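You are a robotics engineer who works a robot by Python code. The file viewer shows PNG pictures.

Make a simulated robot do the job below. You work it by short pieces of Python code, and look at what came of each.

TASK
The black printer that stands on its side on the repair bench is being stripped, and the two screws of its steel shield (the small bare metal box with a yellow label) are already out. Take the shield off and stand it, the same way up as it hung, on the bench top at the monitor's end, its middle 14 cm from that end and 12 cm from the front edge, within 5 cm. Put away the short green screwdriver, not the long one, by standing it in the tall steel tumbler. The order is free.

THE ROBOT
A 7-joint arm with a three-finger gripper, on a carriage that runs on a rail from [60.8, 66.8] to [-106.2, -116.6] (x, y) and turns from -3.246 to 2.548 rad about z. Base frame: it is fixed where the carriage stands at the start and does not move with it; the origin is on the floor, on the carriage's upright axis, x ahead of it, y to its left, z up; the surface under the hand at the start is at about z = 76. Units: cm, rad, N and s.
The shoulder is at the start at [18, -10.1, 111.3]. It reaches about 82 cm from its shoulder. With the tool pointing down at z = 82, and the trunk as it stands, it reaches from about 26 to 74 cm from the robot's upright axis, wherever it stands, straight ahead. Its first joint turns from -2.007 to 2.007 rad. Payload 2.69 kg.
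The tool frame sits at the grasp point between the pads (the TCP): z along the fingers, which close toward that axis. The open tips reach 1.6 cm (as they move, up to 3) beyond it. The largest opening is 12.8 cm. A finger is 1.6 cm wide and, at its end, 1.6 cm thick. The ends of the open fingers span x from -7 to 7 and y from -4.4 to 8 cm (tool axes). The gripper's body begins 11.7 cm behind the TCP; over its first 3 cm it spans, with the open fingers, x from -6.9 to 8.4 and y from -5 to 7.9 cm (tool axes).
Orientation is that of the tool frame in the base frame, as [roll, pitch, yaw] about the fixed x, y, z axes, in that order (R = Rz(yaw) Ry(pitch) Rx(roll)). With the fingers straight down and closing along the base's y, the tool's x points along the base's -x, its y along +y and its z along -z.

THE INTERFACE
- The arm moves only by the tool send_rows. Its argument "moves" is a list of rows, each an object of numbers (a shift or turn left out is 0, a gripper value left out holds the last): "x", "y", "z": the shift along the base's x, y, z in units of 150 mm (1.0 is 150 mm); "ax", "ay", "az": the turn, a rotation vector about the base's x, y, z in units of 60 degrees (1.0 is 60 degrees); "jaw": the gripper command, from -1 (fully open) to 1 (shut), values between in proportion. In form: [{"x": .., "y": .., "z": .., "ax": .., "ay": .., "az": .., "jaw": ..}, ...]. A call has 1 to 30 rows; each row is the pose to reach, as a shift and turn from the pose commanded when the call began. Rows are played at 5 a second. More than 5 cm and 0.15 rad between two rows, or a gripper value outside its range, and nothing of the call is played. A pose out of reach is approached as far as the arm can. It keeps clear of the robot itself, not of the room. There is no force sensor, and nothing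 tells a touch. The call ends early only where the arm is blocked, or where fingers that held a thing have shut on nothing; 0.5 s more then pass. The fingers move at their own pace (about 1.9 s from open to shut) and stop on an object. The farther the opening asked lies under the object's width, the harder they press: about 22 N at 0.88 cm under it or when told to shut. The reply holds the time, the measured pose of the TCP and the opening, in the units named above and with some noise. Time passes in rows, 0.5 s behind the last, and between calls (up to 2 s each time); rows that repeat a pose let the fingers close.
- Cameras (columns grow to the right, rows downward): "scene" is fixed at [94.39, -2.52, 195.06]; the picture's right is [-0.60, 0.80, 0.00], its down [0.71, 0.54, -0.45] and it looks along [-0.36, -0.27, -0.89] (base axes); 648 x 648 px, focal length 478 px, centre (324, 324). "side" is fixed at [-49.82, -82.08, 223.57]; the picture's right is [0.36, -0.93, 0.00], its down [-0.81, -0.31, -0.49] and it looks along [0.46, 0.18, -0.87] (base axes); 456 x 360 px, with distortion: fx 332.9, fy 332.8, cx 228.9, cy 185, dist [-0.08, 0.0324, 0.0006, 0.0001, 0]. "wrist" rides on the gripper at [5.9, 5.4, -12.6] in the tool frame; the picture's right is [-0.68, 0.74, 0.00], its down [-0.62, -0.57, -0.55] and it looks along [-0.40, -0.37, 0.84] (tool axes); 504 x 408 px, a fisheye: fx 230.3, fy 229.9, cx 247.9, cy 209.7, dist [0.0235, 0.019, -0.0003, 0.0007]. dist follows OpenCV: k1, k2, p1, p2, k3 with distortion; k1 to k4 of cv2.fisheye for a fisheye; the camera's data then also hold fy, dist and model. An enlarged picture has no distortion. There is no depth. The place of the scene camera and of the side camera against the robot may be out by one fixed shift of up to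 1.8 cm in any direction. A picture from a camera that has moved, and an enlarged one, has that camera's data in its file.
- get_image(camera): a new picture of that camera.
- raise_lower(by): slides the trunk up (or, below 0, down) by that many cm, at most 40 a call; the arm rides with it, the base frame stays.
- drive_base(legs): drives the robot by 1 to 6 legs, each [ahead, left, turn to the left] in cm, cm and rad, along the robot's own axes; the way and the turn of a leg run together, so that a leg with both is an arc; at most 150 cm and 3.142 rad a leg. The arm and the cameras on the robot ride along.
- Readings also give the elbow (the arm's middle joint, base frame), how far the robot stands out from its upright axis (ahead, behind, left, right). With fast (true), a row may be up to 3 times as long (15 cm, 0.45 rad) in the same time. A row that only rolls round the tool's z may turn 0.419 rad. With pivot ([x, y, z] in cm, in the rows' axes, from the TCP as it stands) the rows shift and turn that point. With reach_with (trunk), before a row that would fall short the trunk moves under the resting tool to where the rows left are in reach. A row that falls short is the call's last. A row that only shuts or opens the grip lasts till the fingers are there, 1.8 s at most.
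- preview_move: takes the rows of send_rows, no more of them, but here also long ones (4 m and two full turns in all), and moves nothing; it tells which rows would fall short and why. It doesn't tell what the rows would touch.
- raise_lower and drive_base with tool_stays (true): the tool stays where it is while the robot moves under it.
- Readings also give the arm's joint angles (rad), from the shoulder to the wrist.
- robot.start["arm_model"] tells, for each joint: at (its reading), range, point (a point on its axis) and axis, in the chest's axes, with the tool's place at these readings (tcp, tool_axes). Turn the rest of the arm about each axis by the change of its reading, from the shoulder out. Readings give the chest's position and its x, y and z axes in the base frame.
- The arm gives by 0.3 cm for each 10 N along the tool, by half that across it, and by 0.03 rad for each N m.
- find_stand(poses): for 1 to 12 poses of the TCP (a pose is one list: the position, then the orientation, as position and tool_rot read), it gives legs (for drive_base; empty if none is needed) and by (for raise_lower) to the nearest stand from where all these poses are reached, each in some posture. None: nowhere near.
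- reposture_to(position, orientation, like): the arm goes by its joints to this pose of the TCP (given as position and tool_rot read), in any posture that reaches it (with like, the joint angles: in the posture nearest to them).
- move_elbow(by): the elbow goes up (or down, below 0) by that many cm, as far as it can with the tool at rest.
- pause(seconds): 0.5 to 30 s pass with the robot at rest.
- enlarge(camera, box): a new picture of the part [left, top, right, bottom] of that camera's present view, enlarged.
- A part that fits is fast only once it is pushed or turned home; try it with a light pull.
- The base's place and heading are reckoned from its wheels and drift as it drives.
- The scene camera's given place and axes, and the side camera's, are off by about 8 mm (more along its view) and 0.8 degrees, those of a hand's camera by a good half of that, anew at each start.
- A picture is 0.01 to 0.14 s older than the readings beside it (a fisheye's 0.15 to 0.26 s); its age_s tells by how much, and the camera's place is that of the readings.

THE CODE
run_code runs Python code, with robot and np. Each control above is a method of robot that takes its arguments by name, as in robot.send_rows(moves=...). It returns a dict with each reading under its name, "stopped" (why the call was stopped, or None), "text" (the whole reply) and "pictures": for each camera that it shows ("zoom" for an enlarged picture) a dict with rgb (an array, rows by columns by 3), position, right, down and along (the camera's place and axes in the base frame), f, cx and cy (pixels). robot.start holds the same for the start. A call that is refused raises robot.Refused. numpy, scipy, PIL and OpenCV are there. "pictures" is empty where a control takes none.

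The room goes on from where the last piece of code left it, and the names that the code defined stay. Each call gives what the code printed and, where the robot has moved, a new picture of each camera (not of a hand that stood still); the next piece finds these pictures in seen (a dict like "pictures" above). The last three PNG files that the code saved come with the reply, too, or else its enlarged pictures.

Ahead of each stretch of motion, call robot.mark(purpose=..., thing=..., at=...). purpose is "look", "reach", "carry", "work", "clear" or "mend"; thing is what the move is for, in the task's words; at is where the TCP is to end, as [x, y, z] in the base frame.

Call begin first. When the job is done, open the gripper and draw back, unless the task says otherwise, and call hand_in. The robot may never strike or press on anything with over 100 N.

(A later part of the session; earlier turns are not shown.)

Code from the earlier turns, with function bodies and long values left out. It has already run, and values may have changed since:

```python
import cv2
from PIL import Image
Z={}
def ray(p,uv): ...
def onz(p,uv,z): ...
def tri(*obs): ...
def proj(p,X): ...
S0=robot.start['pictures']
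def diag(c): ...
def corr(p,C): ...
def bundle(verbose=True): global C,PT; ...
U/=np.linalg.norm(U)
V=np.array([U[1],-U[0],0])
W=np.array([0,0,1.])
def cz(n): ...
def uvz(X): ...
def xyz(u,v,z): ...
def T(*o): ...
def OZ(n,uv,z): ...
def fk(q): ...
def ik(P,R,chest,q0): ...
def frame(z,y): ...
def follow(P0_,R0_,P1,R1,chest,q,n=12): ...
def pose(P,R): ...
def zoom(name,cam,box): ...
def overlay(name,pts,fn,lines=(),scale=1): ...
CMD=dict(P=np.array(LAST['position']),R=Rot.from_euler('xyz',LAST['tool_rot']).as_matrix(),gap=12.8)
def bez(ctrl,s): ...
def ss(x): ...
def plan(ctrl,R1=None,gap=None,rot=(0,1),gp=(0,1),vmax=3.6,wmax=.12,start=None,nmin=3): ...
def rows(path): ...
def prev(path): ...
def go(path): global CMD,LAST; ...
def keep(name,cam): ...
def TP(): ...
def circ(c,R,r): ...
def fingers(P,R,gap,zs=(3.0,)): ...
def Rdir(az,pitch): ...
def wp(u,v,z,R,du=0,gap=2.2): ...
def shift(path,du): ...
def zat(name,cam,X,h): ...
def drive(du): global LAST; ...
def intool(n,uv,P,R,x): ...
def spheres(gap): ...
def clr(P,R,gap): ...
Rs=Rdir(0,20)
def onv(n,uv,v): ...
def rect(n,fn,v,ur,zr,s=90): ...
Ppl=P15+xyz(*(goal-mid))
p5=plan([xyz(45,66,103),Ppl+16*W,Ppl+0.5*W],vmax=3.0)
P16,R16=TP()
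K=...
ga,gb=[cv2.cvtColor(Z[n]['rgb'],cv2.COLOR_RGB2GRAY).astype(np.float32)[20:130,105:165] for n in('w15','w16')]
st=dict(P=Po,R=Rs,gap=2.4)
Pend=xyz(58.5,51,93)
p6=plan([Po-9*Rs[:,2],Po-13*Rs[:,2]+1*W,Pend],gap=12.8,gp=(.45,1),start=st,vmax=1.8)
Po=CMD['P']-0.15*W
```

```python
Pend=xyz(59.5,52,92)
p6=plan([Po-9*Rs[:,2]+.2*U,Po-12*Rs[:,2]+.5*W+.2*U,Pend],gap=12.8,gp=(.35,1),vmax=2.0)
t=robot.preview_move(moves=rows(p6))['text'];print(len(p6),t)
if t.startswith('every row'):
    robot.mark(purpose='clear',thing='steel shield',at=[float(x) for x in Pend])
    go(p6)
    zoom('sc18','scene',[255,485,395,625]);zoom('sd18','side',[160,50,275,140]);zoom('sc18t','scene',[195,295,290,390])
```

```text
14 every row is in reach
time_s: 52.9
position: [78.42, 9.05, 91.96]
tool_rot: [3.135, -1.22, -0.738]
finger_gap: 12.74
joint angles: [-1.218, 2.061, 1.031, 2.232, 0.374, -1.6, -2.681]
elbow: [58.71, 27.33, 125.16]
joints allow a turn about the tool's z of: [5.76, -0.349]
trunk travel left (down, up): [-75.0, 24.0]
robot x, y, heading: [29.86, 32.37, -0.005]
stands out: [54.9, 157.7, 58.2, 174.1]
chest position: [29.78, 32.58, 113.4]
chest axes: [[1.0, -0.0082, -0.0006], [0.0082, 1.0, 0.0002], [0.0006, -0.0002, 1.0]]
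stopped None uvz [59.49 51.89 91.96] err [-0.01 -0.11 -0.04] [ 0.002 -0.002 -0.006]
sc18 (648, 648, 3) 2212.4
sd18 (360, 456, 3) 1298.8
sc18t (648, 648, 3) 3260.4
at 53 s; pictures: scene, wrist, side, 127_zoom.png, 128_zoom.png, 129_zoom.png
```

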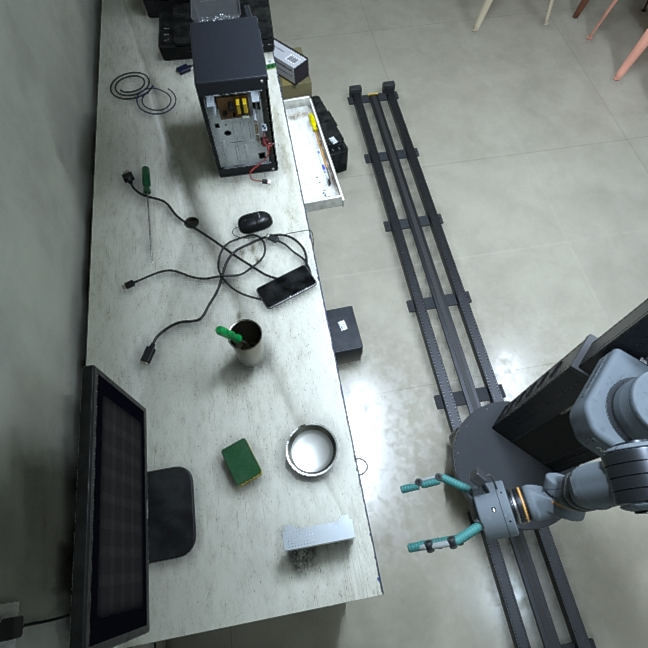

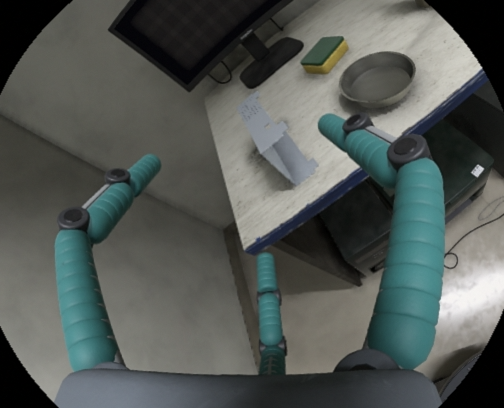

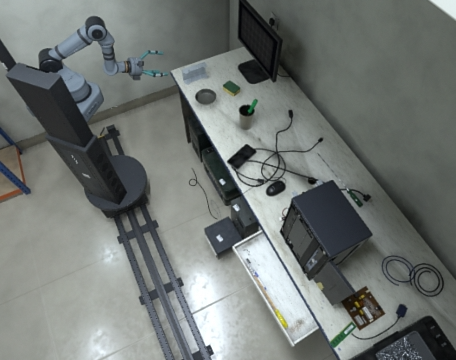

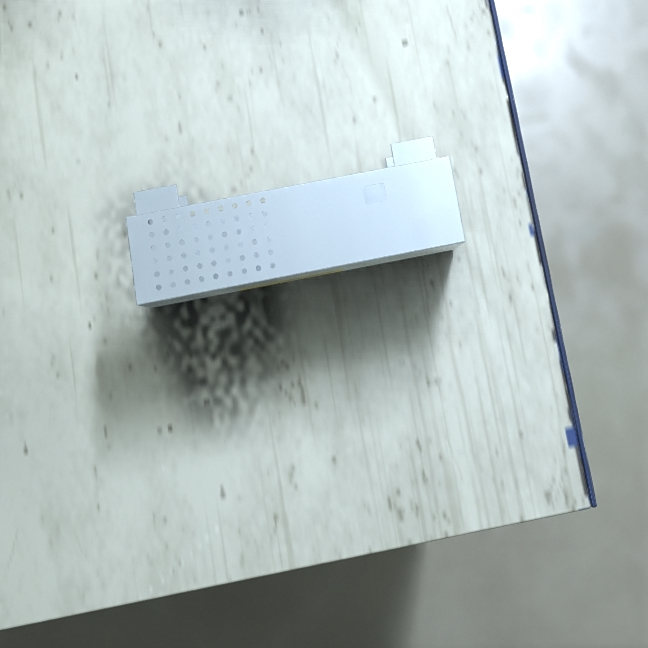

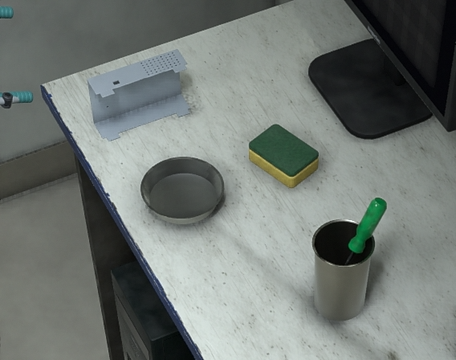

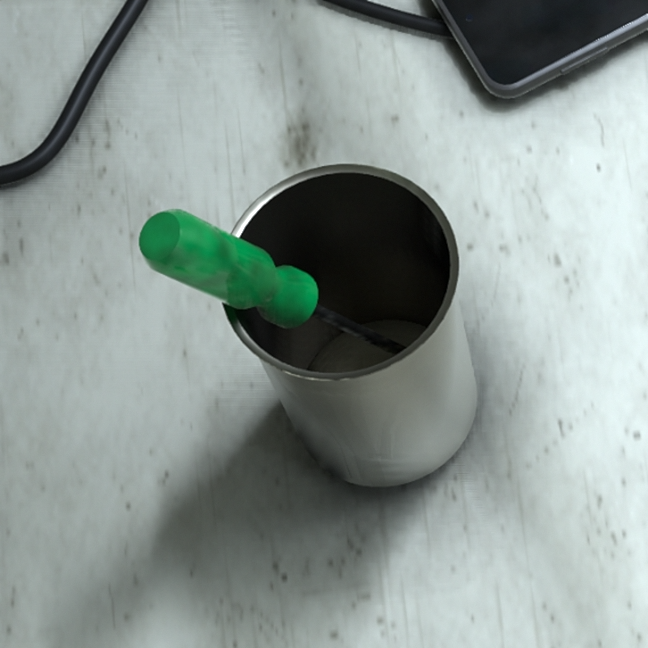

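```python
cs=np.array([OZ('sc18',uv,84.75) for uv in[(137,304),(127,216),(449,156),(465,241)]]);cn=OZ('sc18',(596,506),75.93)
m=cs.mean(0);print('from end',cn[0]-m[0],'from front',m[1]-cn[1])
a=cv2.GaussianBlur(S0['scene']['rgb'],(3,3),0).astype(float);b=cv2.GaussianBlur(seen['scene']['rgb'],(3,3),0).astype(float)
Image.fromarray(np.clip(np.abs(a-b).max(2)*3,0,255).astype(np.uint8)).save('diff.png')
```

```text
from end 13.880681595759157 from front 11.890270759264276
at 53 s; pictures: diff.png
```

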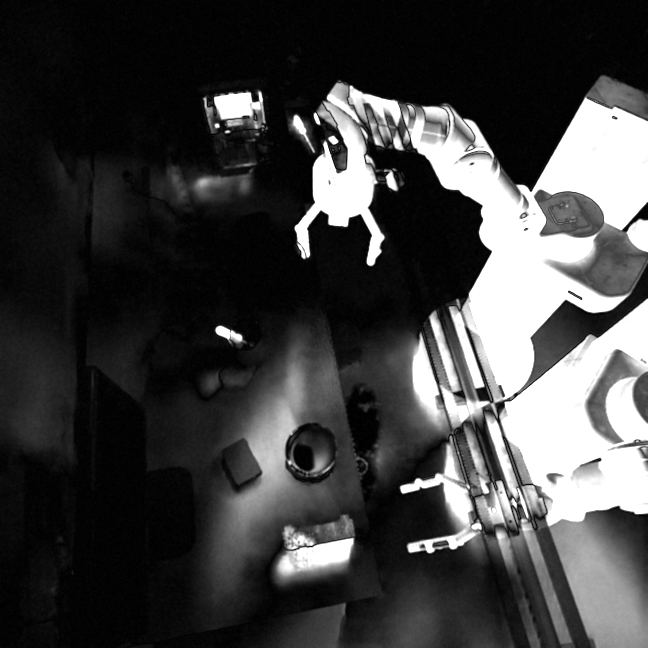

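Request:
hand_in()

```text
Handed in.
```

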